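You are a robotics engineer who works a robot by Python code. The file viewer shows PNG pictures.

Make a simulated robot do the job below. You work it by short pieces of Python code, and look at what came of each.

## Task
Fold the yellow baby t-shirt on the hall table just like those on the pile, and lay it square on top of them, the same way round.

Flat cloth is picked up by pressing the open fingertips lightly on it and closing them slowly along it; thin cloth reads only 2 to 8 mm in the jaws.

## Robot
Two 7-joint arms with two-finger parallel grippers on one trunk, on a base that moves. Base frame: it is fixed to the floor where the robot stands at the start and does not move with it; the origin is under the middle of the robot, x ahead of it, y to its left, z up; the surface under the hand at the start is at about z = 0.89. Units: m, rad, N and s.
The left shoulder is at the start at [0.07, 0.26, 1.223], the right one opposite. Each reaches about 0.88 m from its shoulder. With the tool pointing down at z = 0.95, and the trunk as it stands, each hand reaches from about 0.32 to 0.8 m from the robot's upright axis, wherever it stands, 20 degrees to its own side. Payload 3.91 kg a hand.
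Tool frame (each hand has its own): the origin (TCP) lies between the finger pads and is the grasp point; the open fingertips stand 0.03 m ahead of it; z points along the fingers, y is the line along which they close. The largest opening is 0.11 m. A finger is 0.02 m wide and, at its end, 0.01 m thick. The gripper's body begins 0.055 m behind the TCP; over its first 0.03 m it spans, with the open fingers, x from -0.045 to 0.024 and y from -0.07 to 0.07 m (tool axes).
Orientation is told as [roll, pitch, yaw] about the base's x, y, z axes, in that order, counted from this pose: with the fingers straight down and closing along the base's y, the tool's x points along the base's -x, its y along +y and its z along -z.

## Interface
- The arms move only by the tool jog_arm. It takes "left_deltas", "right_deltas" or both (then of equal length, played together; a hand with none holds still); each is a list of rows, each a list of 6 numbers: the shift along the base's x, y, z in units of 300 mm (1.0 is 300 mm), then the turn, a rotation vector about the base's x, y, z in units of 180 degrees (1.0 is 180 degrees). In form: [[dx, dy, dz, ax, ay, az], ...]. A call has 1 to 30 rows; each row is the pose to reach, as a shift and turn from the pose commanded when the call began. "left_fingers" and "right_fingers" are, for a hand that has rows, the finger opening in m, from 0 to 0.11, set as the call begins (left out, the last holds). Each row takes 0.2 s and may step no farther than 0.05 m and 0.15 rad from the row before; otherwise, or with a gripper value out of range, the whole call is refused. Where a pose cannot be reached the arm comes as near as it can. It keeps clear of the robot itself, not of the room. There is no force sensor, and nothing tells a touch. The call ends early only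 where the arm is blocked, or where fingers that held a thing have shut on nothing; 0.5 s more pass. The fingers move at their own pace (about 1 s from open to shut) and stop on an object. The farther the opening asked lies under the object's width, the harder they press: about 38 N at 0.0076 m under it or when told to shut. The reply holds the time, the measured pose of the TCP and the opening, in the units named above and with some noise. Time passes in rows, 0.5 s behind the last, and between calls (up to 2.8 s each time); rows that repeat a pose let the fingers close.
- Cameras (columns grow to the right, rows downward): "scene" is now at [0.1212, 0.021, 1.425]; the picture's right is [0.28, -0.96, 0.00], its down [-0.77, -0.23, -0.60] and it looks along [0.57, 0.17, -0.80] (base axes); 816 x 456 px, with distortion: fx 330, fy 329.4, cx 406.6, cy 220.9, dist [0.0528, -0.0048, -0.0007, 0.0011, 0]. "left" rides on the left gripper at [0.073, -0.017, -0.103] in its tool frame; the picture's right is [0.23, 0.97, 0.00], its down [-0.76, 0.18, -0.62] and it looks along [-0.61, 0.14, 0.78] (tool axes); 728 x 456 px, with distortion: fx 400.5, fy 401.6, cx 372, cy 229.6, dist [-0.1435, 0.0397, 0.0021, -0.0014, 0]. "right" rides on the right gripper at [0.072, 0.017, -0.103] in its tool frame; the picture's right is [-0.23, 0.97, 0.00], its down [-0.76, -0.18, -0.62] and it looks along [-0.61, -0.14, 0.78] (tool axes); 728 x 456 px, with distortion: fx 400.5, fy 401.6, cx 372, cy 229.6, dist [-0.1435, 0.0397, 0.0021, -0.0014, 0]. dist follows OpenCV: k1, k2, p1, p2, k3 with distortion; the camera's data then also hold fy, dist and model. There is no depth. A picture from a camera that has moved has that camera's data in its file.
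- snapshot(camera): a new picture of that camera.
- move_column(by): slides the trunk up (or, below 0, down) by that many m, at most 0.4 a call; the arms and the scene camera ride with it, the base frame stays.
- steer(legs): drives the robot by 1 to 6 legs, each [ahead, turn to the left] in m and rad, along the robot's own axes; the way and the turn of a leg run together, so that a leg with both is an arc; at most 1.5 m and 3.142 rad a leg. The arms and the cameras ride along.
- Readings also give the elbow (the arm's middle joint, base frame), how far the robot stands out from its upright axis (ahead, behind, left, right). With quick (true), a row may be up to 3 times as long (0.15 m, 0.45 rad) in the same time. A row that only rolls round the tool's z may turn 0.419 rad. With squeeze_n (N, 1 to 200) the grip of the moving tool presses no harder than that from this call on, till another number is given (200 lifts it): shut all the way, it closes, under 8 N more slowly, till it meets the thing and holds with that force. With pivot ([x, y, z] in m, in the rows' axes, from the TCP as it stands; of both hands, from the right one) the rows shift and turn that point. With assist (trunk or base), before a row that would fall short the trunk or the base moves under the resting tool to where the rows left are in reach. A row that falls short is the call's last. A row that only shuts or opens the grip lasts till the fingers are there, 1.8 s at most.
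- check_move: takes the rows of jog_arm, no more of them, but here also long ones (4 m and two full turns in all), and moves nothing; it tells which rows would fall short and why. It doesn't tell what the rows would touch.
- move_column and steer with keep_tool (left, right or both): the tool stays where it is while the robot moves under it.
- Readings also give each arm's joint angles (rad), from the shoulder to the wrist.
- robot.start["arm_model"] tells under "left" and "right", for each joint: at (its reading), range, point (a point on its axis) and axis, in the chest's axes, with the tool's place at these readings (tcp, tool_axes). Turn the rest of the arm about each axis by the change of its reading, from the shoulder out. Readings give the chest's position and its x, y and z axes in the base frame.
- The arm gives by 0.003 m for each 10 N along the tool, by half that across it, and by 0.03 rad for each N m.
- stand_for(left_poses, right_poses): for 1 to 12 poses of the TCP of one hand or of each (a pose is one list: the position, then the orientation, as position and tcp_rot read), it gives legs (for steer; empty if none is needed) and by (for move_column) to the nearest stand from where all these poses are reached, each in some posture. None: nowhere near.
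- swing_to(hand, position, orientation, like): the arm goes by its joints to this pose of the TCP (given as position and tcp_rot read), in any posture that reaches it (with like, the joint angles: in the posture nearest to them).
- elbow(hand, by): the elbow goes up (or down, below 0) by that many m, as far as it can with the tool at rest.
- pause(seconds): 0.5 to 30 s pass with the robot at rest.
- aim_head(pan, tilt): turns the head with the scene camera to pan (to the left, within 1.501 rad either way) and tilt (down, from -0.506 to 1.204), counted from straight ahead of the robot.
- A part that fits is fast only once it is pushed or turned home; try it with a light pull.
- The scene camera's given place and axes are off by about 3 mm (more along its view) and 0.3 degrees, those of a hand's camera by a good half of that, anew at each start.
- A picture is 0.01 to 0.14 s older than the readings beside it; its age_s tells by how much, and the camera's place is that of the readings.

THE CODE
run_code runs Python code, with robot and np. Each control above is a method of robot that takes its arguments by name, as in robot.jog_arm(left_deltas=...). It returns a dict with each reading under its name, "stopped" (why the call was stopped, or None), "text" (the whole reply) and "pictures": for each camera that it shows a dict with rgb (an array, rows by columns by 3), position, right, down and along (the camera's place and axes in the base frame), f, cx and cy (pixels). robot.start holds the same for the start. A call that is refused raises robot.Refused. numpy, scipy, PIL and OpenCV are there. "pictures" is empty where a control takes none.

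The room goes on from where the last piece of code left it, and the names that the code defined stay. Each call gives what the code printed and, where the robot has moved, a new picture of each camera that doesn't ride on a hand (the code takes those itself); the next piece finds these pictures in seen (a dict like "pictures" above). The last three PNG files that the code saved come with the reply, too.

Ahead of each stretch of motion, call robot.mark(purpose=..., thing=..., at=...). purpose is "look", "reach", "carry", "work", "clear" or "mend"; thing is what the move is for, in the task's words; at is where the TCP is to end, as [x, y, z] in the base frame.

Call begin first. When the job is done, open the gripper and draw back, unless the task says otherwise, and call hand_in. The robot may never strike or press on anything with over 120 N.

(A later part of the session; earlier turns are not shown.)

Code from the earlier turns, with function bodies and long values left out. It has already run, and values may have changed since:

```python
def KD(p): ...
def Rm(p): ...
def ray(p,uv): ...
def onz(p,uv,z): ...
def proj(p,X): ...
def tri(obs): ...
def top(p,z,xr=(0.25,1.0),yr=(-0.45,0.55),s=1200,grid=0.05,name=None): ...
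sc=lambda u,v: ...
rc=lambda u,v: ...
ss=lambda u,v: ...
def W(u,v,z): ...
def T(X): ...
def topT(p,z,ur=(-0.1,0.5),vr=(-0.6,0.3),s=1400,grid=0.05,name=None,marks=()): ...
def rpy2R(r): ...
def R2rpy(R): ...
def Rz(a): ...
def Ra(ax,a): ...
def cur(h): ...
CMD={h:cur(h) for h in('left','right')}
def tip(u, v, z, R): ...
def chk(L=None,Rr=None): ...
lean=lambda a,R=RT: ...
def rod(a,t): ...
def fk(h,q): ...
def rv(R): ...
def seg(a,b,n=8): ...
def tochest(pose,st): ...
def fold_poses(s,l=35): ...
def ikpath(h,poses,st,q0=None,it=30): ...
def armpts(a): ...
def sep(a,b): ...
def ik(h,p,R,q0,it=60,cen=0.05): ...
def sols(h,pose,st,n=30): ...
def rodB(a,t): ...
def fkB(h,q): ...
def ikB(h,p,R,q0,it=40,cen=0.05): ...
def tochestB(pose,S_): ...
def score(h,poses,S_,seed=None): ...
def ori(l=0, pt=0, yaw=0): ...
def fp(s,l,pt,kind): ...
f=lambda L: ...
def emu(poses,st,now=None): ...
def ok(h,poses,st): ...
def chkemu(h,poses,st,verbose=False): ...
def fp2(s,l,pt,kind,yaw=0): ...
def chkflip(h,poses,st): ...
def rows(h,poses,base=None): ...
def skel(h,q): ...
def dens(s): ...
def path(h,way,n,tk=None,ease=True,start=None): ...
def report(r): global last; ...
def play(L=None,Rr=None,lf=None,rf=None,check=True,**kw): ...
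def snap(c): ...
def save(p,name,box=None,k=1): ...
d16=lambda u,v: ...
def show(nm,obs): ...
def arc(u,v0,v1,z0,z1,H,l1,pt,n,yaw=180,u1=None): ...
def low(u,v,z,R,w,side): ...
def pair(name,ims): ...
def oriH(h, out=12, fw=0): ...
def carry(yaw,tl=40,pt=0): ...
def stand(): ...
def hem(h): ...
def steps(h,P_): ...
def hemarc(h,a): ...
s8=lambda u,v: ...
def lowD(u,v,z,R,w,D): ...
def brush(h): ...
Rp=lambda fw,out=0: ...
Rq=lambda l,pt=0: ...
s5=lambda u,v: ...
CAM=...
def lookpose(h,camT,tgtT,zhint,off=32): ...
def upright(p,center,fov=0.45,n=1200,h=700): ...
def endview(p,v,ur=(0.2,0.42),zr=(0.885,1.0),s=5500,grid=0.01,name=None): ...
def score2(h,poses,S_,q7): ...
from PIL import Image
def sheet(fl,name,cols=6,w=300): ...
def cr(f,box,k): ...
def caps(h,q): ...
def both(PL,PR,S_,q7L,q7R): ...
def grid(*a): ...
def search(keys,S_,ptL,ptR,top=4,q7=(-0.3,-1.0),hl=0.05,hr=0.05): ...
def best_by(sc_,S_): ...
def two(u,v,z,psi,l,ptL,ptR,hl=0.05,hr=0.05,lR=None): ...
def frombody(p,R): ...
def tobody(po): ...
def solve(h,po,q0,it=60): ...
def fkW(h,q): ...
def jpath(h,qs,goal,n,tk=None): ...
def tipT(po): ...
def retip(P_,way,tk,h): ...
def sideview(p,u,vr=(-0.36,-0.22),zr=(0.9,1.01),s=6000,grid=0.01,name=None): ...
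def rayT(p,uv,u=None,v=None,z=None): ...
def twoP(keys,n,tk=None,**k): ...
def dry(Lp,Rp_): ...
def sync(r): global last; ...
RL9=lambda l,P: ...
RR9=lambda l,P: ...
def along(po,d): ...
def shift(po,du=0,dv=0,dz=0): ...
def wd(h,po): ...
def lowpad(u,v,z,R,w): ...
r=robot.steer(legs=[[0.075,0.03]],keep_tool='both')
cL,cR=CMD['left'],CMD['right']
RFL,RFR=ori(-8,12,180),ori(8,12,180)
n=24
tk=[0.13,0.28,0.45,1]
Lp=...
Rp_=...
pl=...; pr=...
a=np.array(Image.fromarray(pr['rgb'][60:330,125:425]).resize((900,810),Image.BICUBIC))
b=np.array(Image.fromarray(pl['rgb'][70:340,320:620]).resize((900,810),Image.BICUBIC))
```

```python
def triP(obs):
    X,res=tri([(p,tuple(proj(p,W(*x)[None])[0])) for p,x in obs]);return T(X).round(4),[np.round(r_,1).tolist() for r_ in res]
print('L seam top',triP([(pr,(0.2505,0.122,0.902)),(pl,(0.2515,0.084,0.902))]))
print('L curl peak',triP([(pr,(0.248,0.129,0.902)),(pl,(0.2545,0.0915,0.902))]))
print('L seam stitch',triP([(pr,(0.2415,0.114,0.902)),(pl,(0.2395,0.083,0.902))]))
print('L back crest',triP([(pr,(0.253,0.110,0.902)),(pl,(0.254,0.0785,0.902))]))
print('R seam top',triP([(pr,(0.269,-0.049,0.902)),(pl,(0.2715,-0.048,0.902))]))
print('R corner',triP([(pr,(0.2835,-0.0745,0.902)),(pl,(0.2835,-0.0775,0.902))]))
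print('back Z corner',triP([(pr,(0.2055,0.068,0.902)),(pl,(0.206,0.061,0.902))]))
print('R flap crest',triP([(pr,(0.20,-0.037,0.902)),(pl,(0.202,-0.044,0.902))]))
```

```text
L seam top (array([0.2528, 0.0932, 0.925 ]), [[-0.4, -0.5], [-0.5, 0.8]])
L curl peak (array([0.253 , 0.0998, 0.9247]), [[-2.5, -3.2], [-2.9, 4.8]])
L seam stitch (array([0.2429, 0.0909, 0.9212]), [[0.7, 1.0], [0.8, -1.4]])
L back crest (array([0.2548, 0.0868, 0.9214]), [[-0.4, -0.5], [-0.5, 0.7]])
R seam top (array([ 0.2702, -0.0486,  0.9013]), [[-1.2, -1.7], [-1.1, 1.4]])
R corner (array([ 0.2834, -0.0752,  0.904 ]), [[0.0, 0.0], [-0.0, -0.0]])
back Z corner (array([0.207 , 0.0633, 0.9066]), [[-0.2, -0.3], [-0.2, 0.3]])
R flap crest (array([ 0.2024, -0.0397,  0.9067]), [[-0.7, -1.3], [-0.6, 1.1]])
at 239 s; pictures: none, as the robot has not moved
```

```python
QL,QR=ori(-25,8,180),ori(0,5,180)
gl=tip(0.248,0.089,0.912,QL);gr=tip(0.257,-0.049,0.8935,QR)
n=13
Lp=path('left',[along(gl,-0.035),gl],n,[0.6,1]);Rp_=path('right',[along(gr,-0.04),gr],n,[0.6,1])
if dry(Lp,Rp_):
    play(Lp,Rp_,lf=0.028,check=False)
    pr=snap('right');pl=snap('left')
    save(pr,'r.png',(180,0,560,300),3);save(pl,'l.png',(180,0,560,300),3)
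```

```text
(np.float64(0.01), np.float64(0.096)) (np.float64(0.016), np.float64(0.081)) every row is in reach
t=242.6 stopped=None
  left tipT [0.248  0.0896 0.9119] w 0.0274 err_mm [-0.   0.6 -0.1] rot_err 0.001 q [ 1.61  0.41 -2.15  1.5  -0.55  0.13 -0.38]
  right tipT [ 0.2571 -0.0491  0.894 ] w 0.0299 err_mm [ 0.1 -0.1  0.5] rot_err 0.003 q [ 1.58 -0.13 -2.19  1.   -1.    0.25 -0.36]
at 243 s; pictures: scene, r.png, l.png
```

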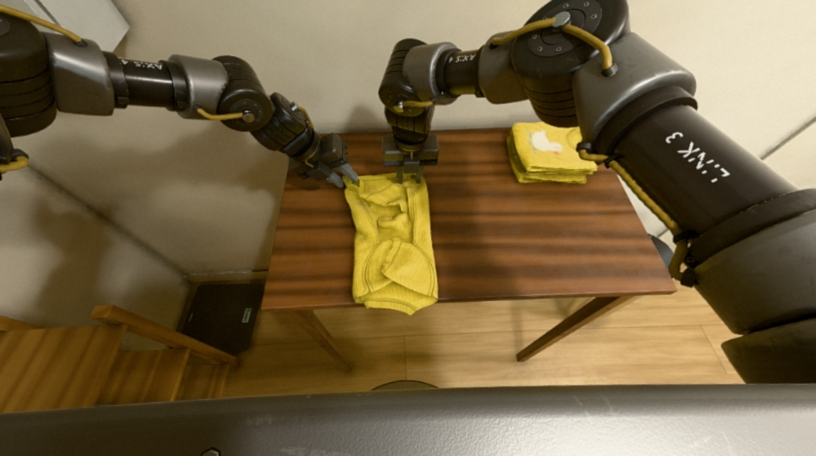

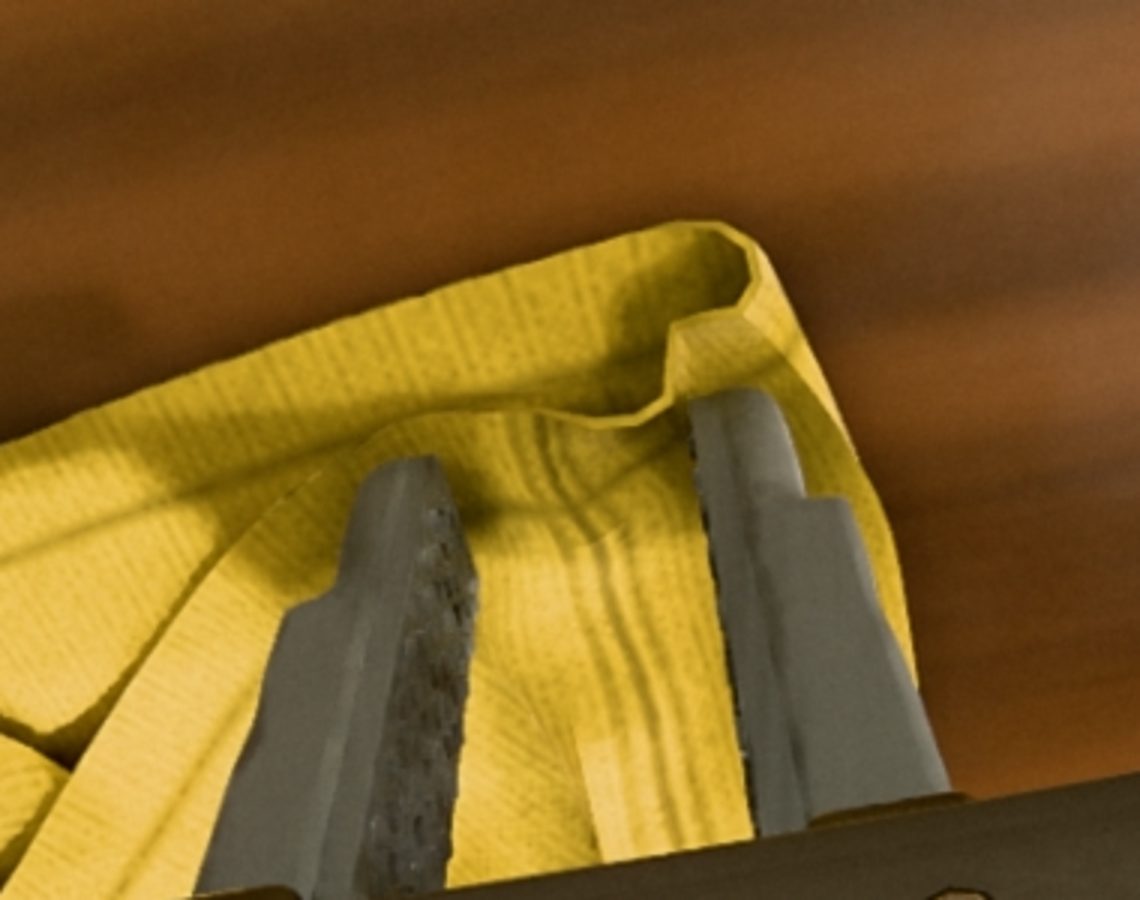

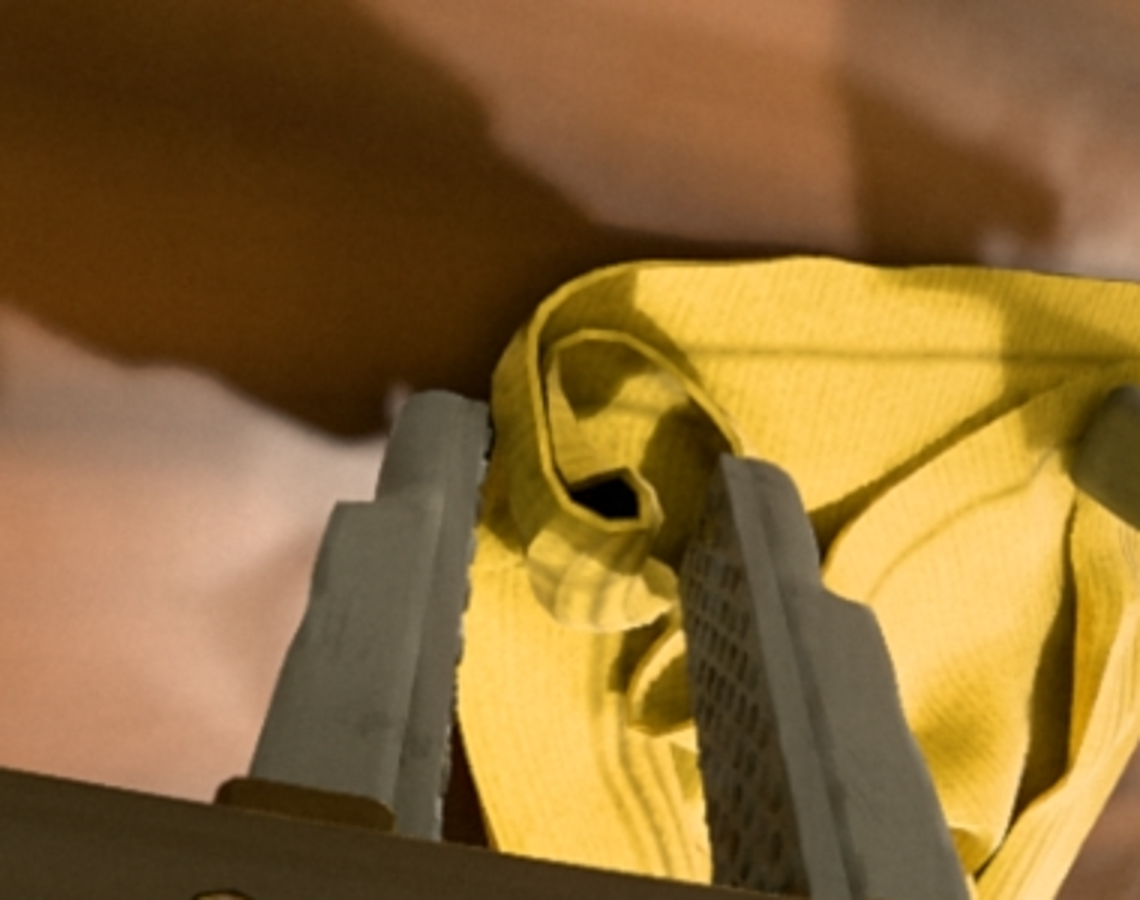

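```python
gr=tip(0.257,-0.049,0.8922,QR)
play([gl]*11,[gr]*11,lf=0.0,rf=0.0,squeeze_n=6)
pr=snap('right');pl=snap('left')
save(pr,'r.png',(180,0,560,300),3);save(pl,'l.png',(180,0,560,300),3)
```

```text
t=244.9 stopped=None
  left tipT [0.2476 0.0893 0.9117] w 0.0032 err_mm [-0.4  0.4 -0.3] rot_err 0.002 q [ 1.61  0.41 -2.15  1.5  -0.55  0.13 -0.38]
  right tipT [ 0.2573 -0.0486  0.8936] w 0.0036 err_mm [0.3 0.4 1.4] rot_err 0.001 q [ 1.58 -0.14 -2.19  0.99 -1.    0.25 -0.36]
at 245 s; pictures: scene, r.png, l.png
```

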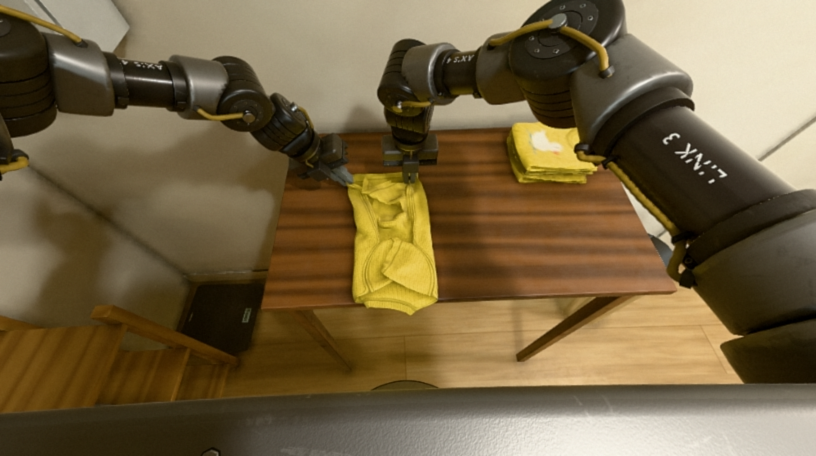

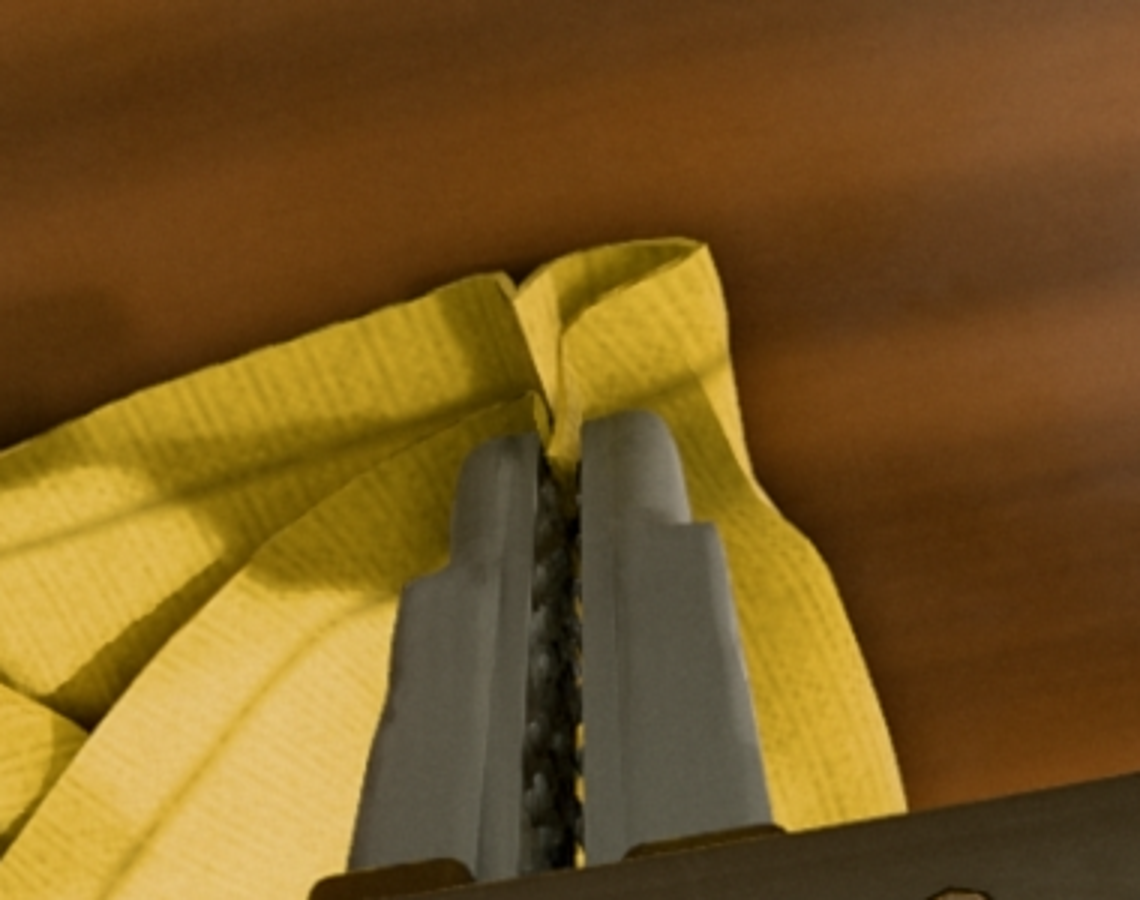

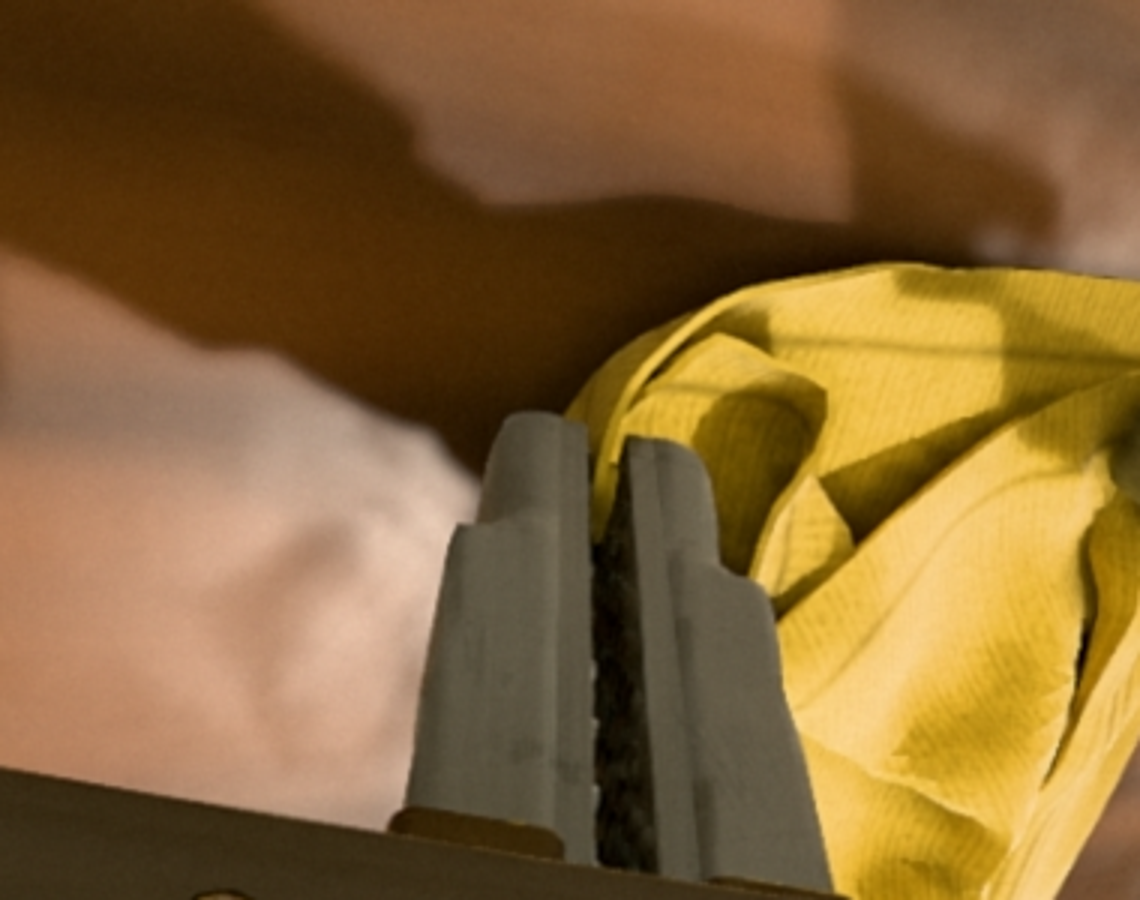

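```python
Lp=path('left',[tip(0.258,0.108,0.918,ori(-32,8,180))],6);Rp_=path('right',[tip(0.260,-0.064,0.922,ori(10,6,180))],6)
play(Lp,Rp_,lf=0.0,rf=0.0,squeeze_n=12)
pr=snap('right');pl=snap('left');ps=snap('scene')
save(pr,'r.png',(100,0,560,300),2.8);save(pl,'l.png',(200,0,660,300),2.8);save(ps,'s.png',(310,140,470,260),7)
```

```text
t=246.6 stopped=None
  left tipT [0.2582 0.1075 0.9183] w 0.0031 err_mm [ 0.3 -0.3  0.2] rot_err 0.008 q [ 1.57  0.51 -2.13  1.46 -0.46  0.23 -0.46]
  right tipT [ 0.26   -0.0626  0.9222] w 0.0039 err_mm [0.1 1.4 0.2] rot_err 0.004 q [ 1.62  0.06 -2.08  1.2  -0.9   0.19 -0.36]
at 247 s; pictures: scene, r.png, l.png, s.png
```

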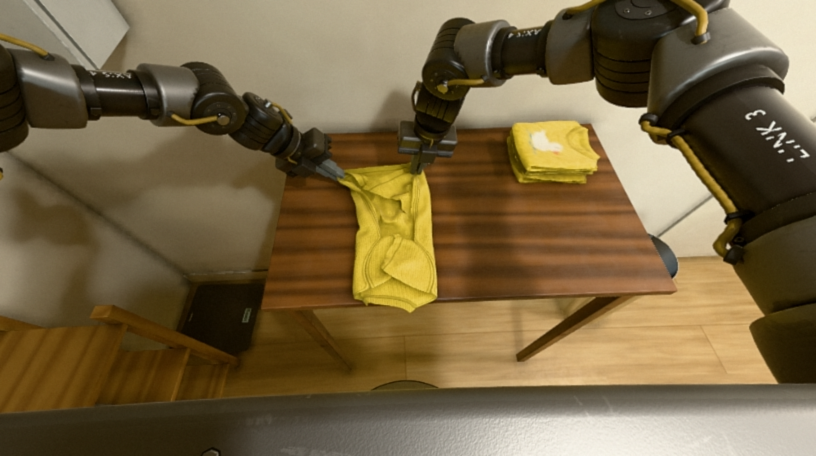

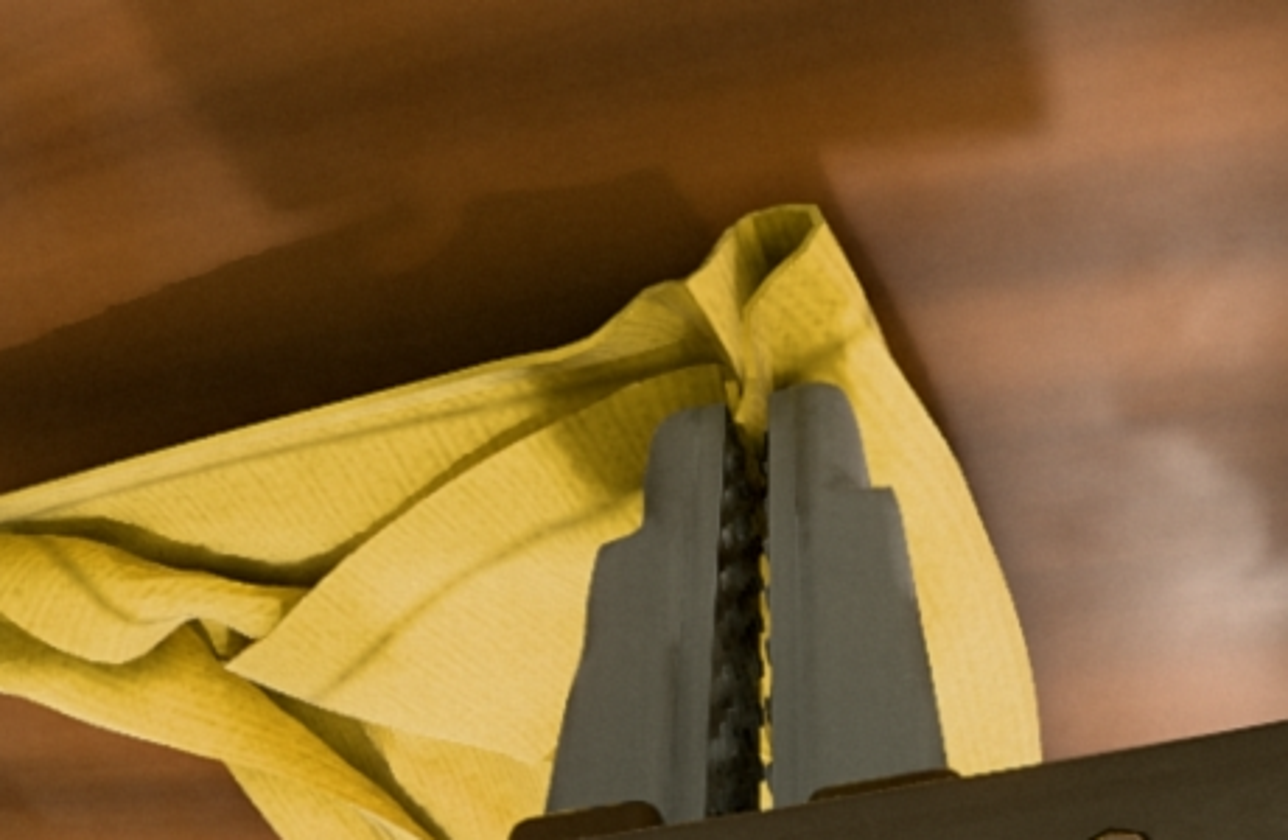

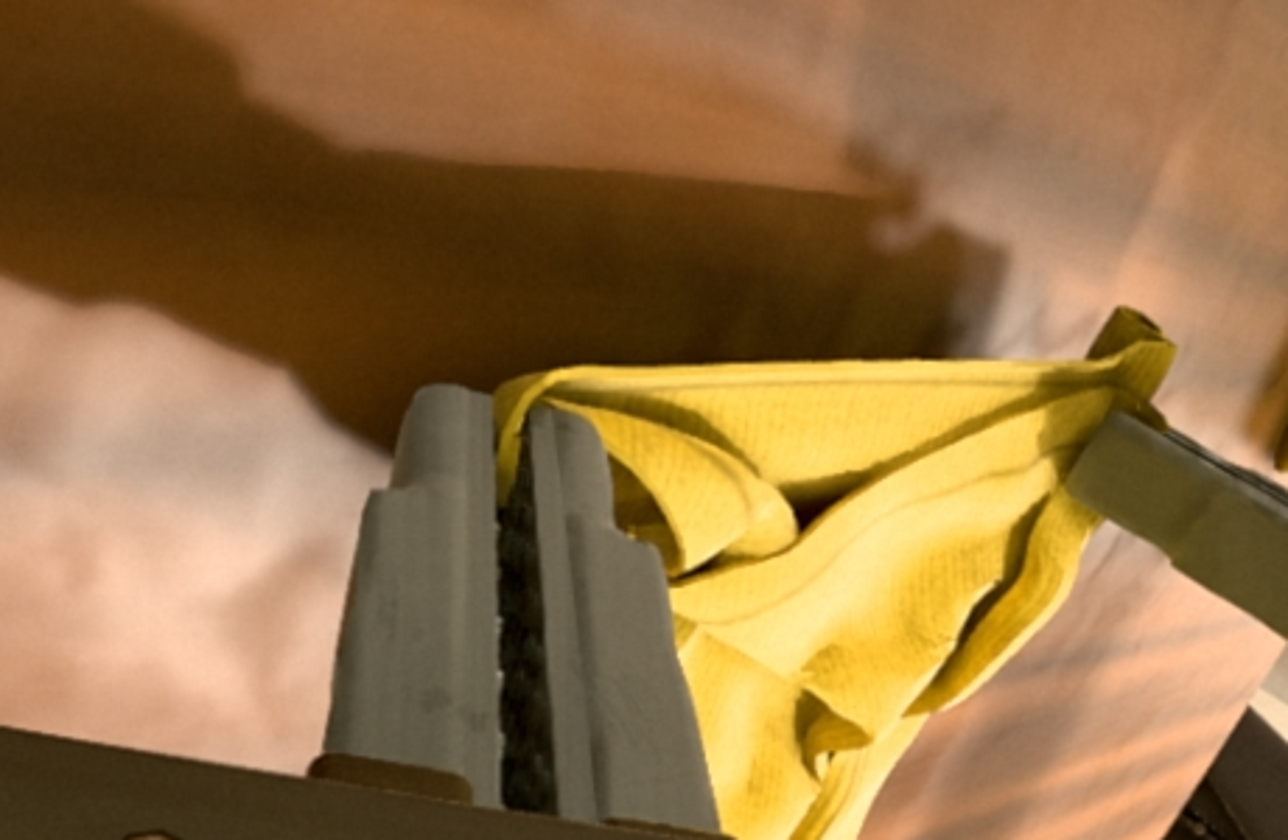

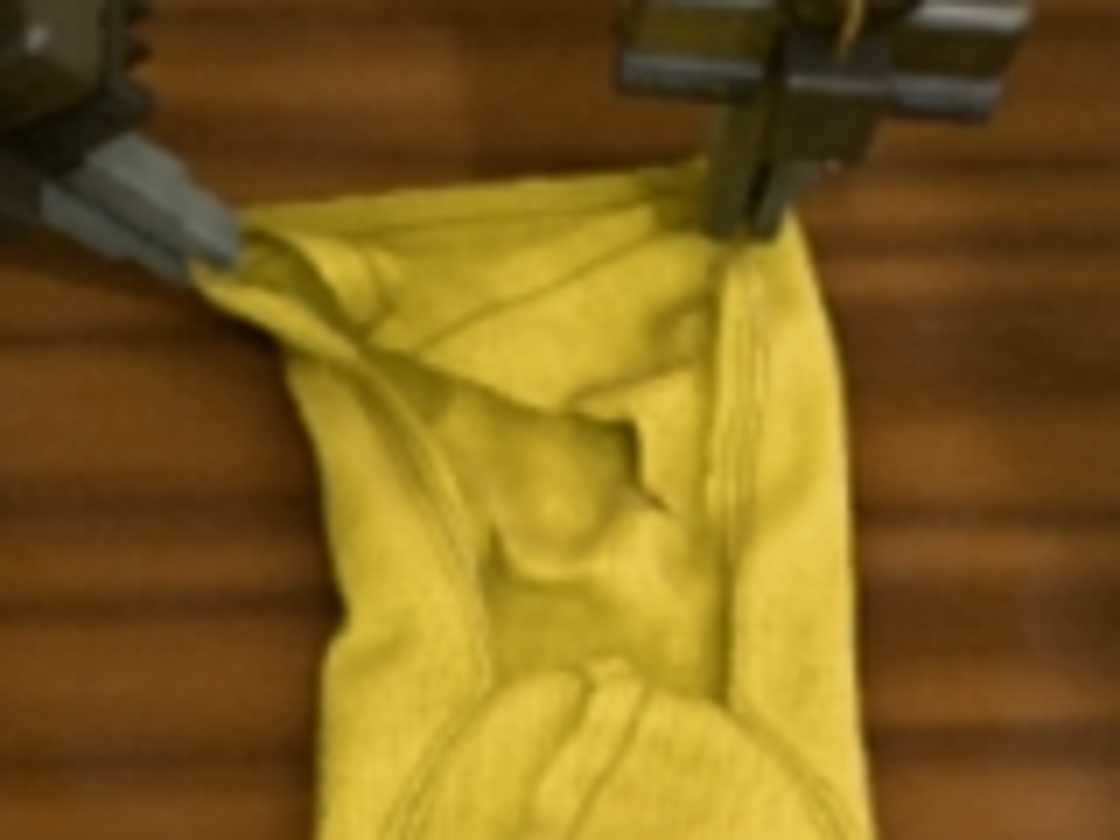

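```python
c0=CMD['right']
play(None,[c0,c0]+path('right',[tip(0.261,-0.081,0.922,ori(14,6,180))],6),rf=0.0,squeeze_n=1.2)
pr=snap('right');pl=snap('left');ps=snap('scene')
save(pr,'r.png',(100,0,560,300),2.8);save(pl,'l.png',(200,0,660,300),2.8);save(ps,'s.png',(310,140,470,260),7)
```

```text
t=249.1 stopped=None
  left tipT [0.2581 0.1082 0.918 ] w 0.0031 err_mm [0.1 0.2 0. ] rot_err 0.003 q [ 1.58  0.51 -2.13  1.46 -0.46  0.22 -0.46]
  right tipT [ 0.2614 -0.0809  0.9217] w 0.0031 err_mm [ 0.4  0.3 -0.2] rot_err 0.005 q [ 1.61  0.15 -2.06  1.26 -0.85  0.18 -0.39]
at 249 s; pictures: scene, r.png, l.png, s.png
```

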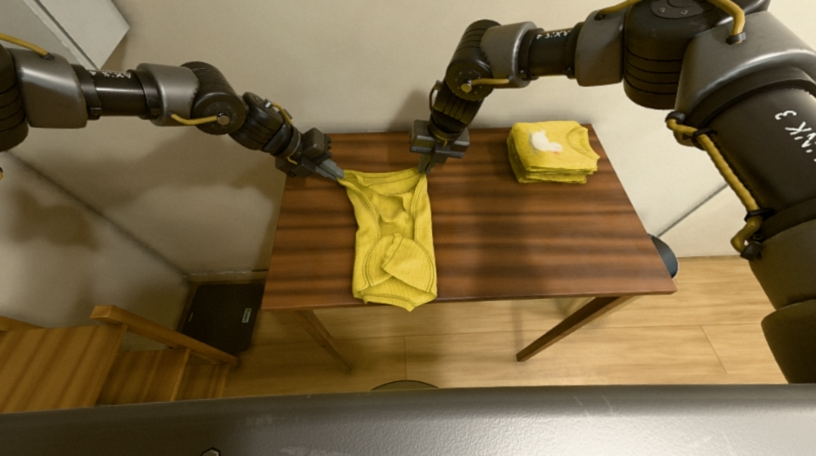

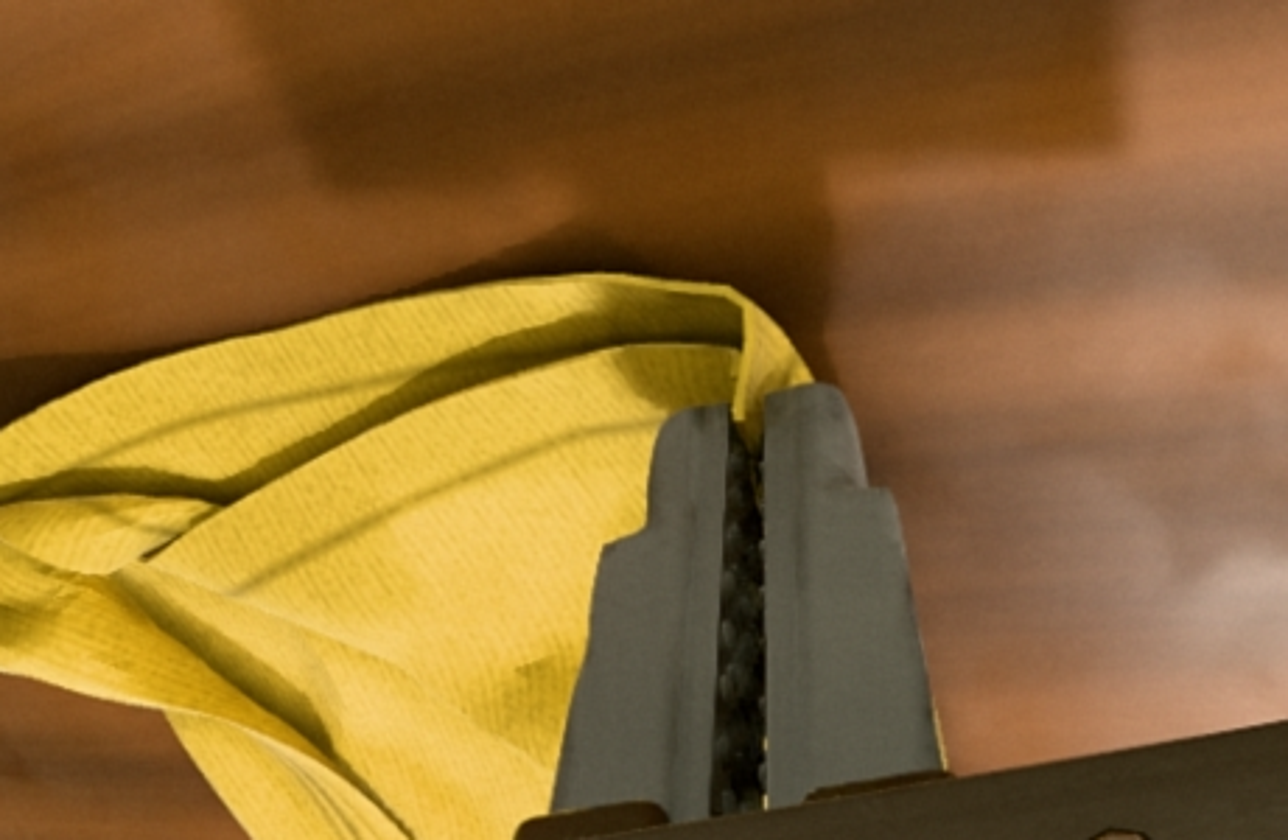

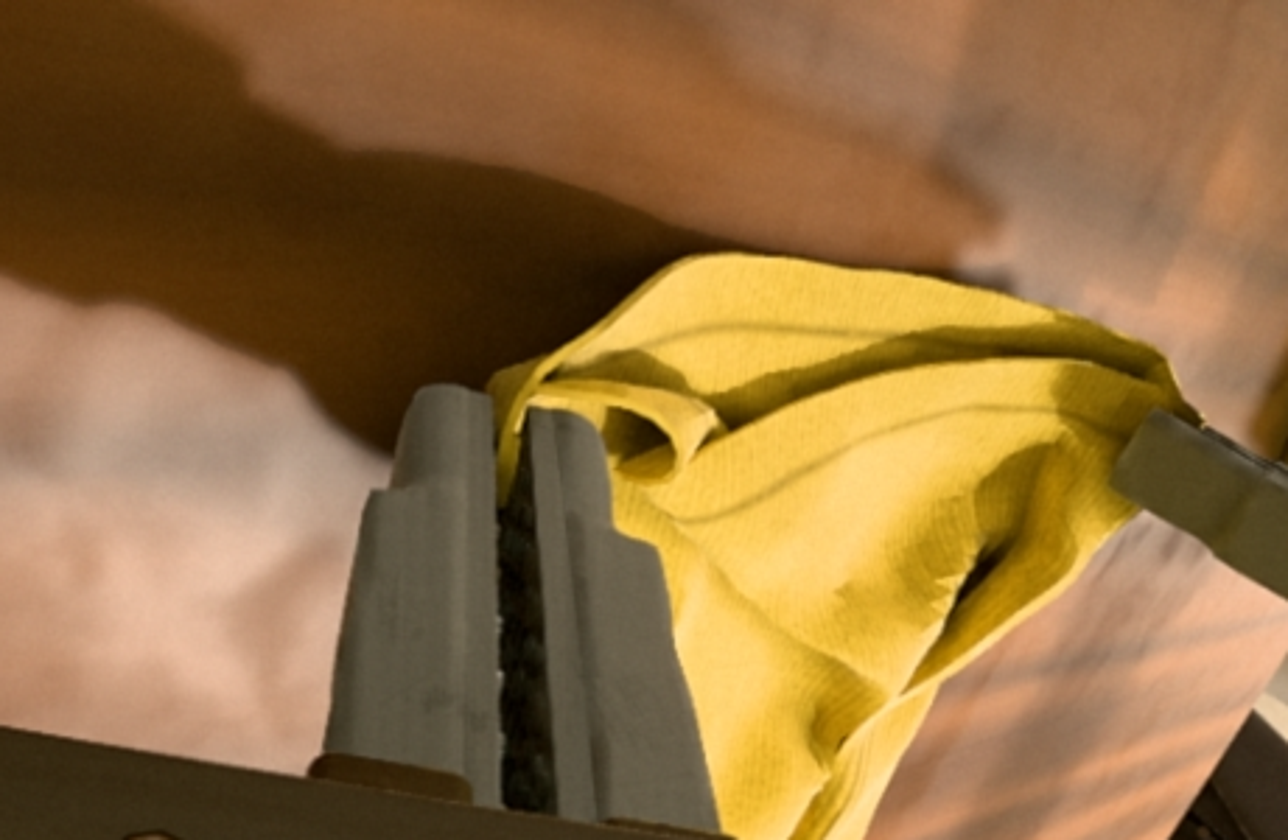

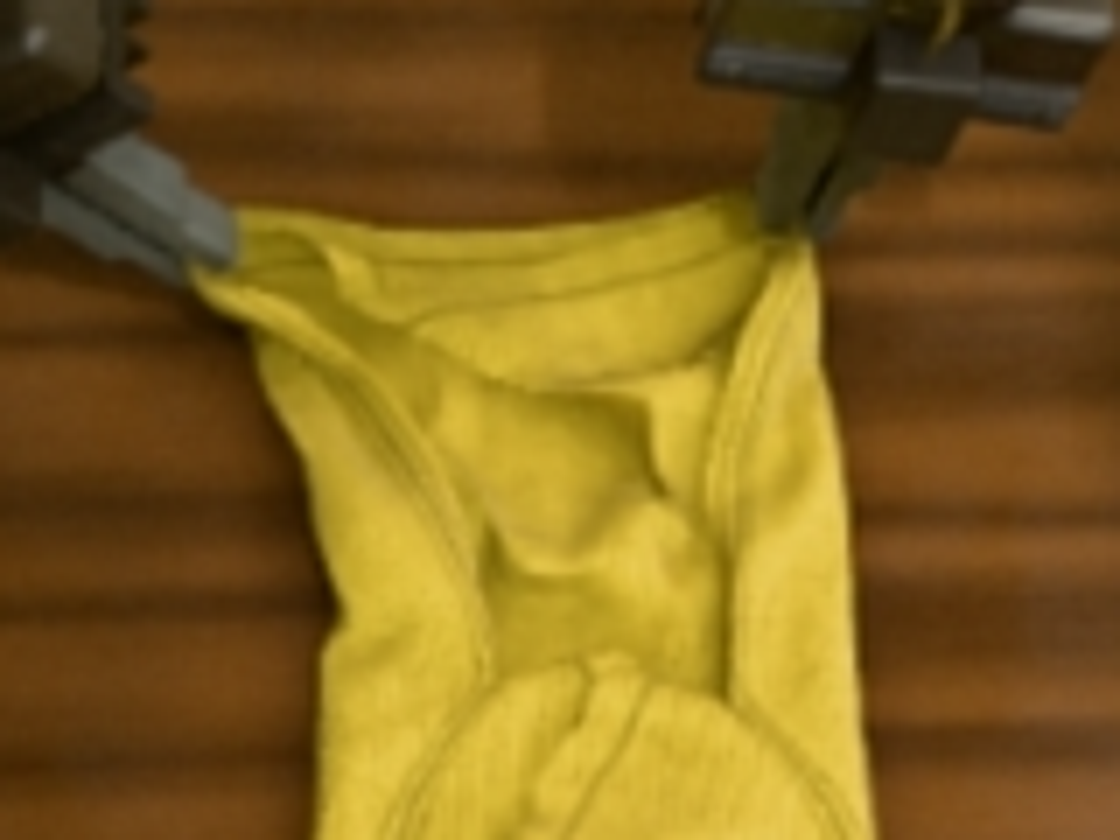

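```python
Lp=path('left',[tip(0.268,0.131,0.906,ori(-38,8,180))],8);Rp_=path('right',[tip(0.272,-0.111,0.906,ori(30,8,180))],8)
play(Lp,Rp_,lf=0.0,rf=0.0,squeeze_n=10)
pr=snap('right');pl=snap('left');ps=snap('scene')
save(pr,'r.png',None,1.6);save(pl,'l.png',None,1.6);topT(ps,0.897,ur=(-0.1,0.34),vr=(-0.18,0.18),s=2500,grid=0.02,name='t.png')
```

```text
t=251.3 stopped=None
  left tipT [0.2678 0.1303 0.9055] w 0.0031 err_mm [-0.2 -0.8 -0.4] rot_err 0.004 q [ 1.51  0.56 -2.11  1.38 -0.37  0.34 -0.53]
  right tipT [ 0.2724 -0.1106  0.9057] w 0.0029 err_mm [ 0.5  0.3 -0.3] rot_err 0.005 q [ 1.49  0.38 -1.99  1.29 -0.6   0.24 -0.54]
at 252 s; pictures: scene, r.png, l.png, t.png
```

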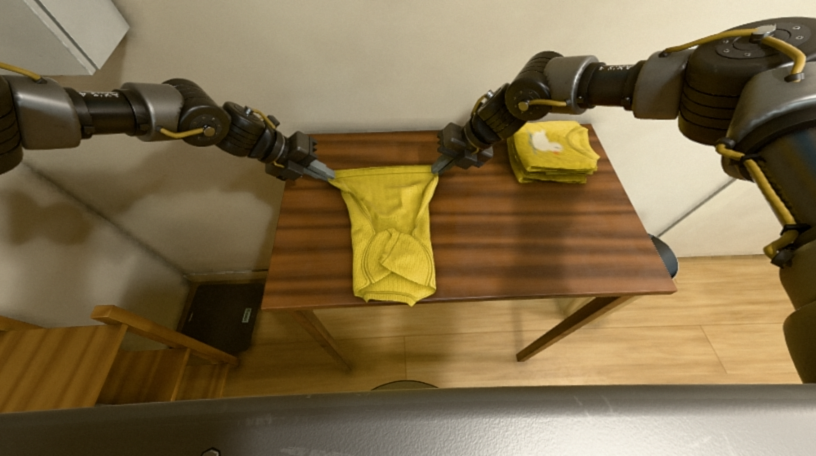

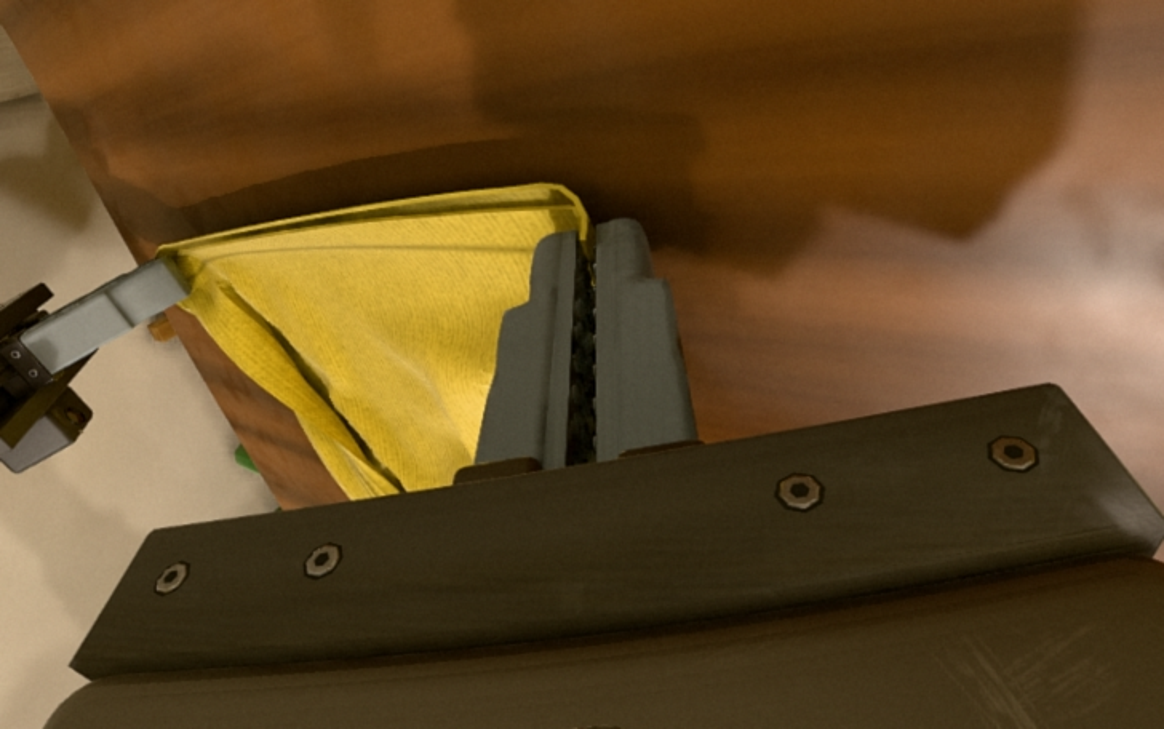

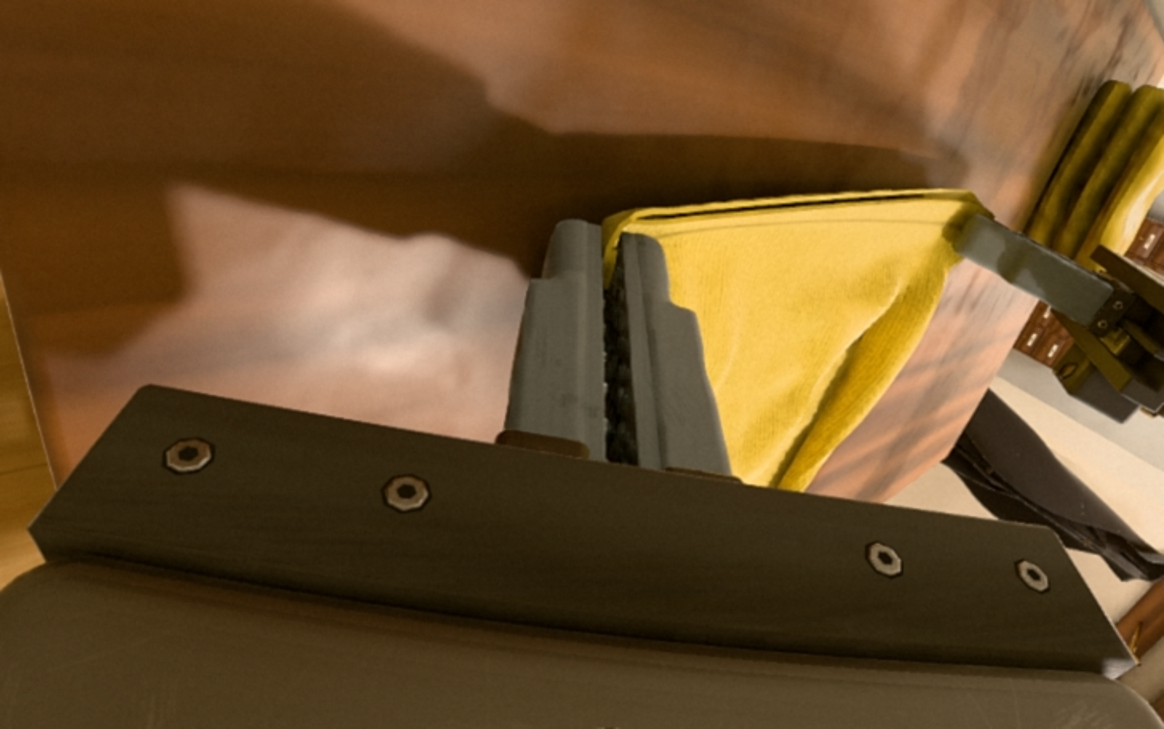

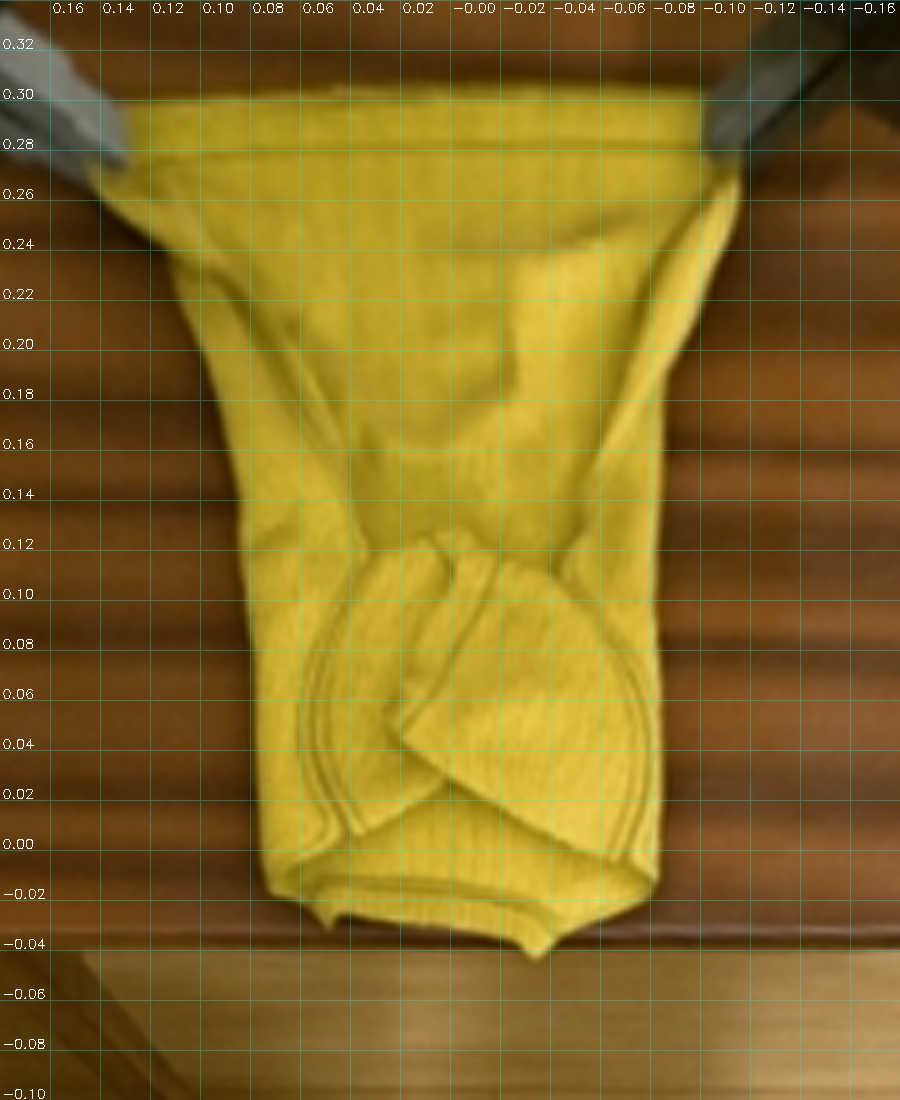

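```python
Lp=path('left',[tip(0.277,0.118,0.926,ori(-27,8,180)),tip(0.287,0.086,0.936,ori(-8,8,180)),tip(0.294,0.055,0.921,ori(8,8,180)),tip(0.296,0.043,0.9045,ori(15,8,180))],13)
Rp_=path('right',[tip(0.278,-0.111,0.902,ori(34,8,180))],13)
robot.mark(purpose='work',thing='left side of the yellow baby t-shirt',at=[float(x) for x in Lp[-1][0]])
if dry(Lp,Rp_):
    play(Lp,Rp_,check=False)
    pr=snap('right');pl=snap('left');ps=snap('scene')
    save(pr,'r.png',None,1.6);save(pl,'l.png',None,1.6);topT(ps,0.897,ur=(-0.1,0.34),vr=(-0.18,0.18),s=2500,grid=0.02,name='t.png')
```

```text
(np.float64(0.016), np.float64(0.113)) (np.float64(0.001), np.float64(0.009)) every row is in reach
t=254.8 stopped=None
  left tipT [0.2956 0.0432 0.9042] w 0.0031 err_mm [-0.4  0.1 -0.3] rot_err 0.003 q [ 1.5  -0.36 -2.39  0.51 -1.23  0.37 -0.59]
  right tipT [ 0.2782 -0.1103  0.9021] w 0.0027 err_mm [0.1 0.6 0.1] rot_err 0.005 q [ 1.47  0.39 -2.    1.26 -0.52  0.29 -0.54]
at 255 s; pictures: scene, r.png, l.png, t.png
```

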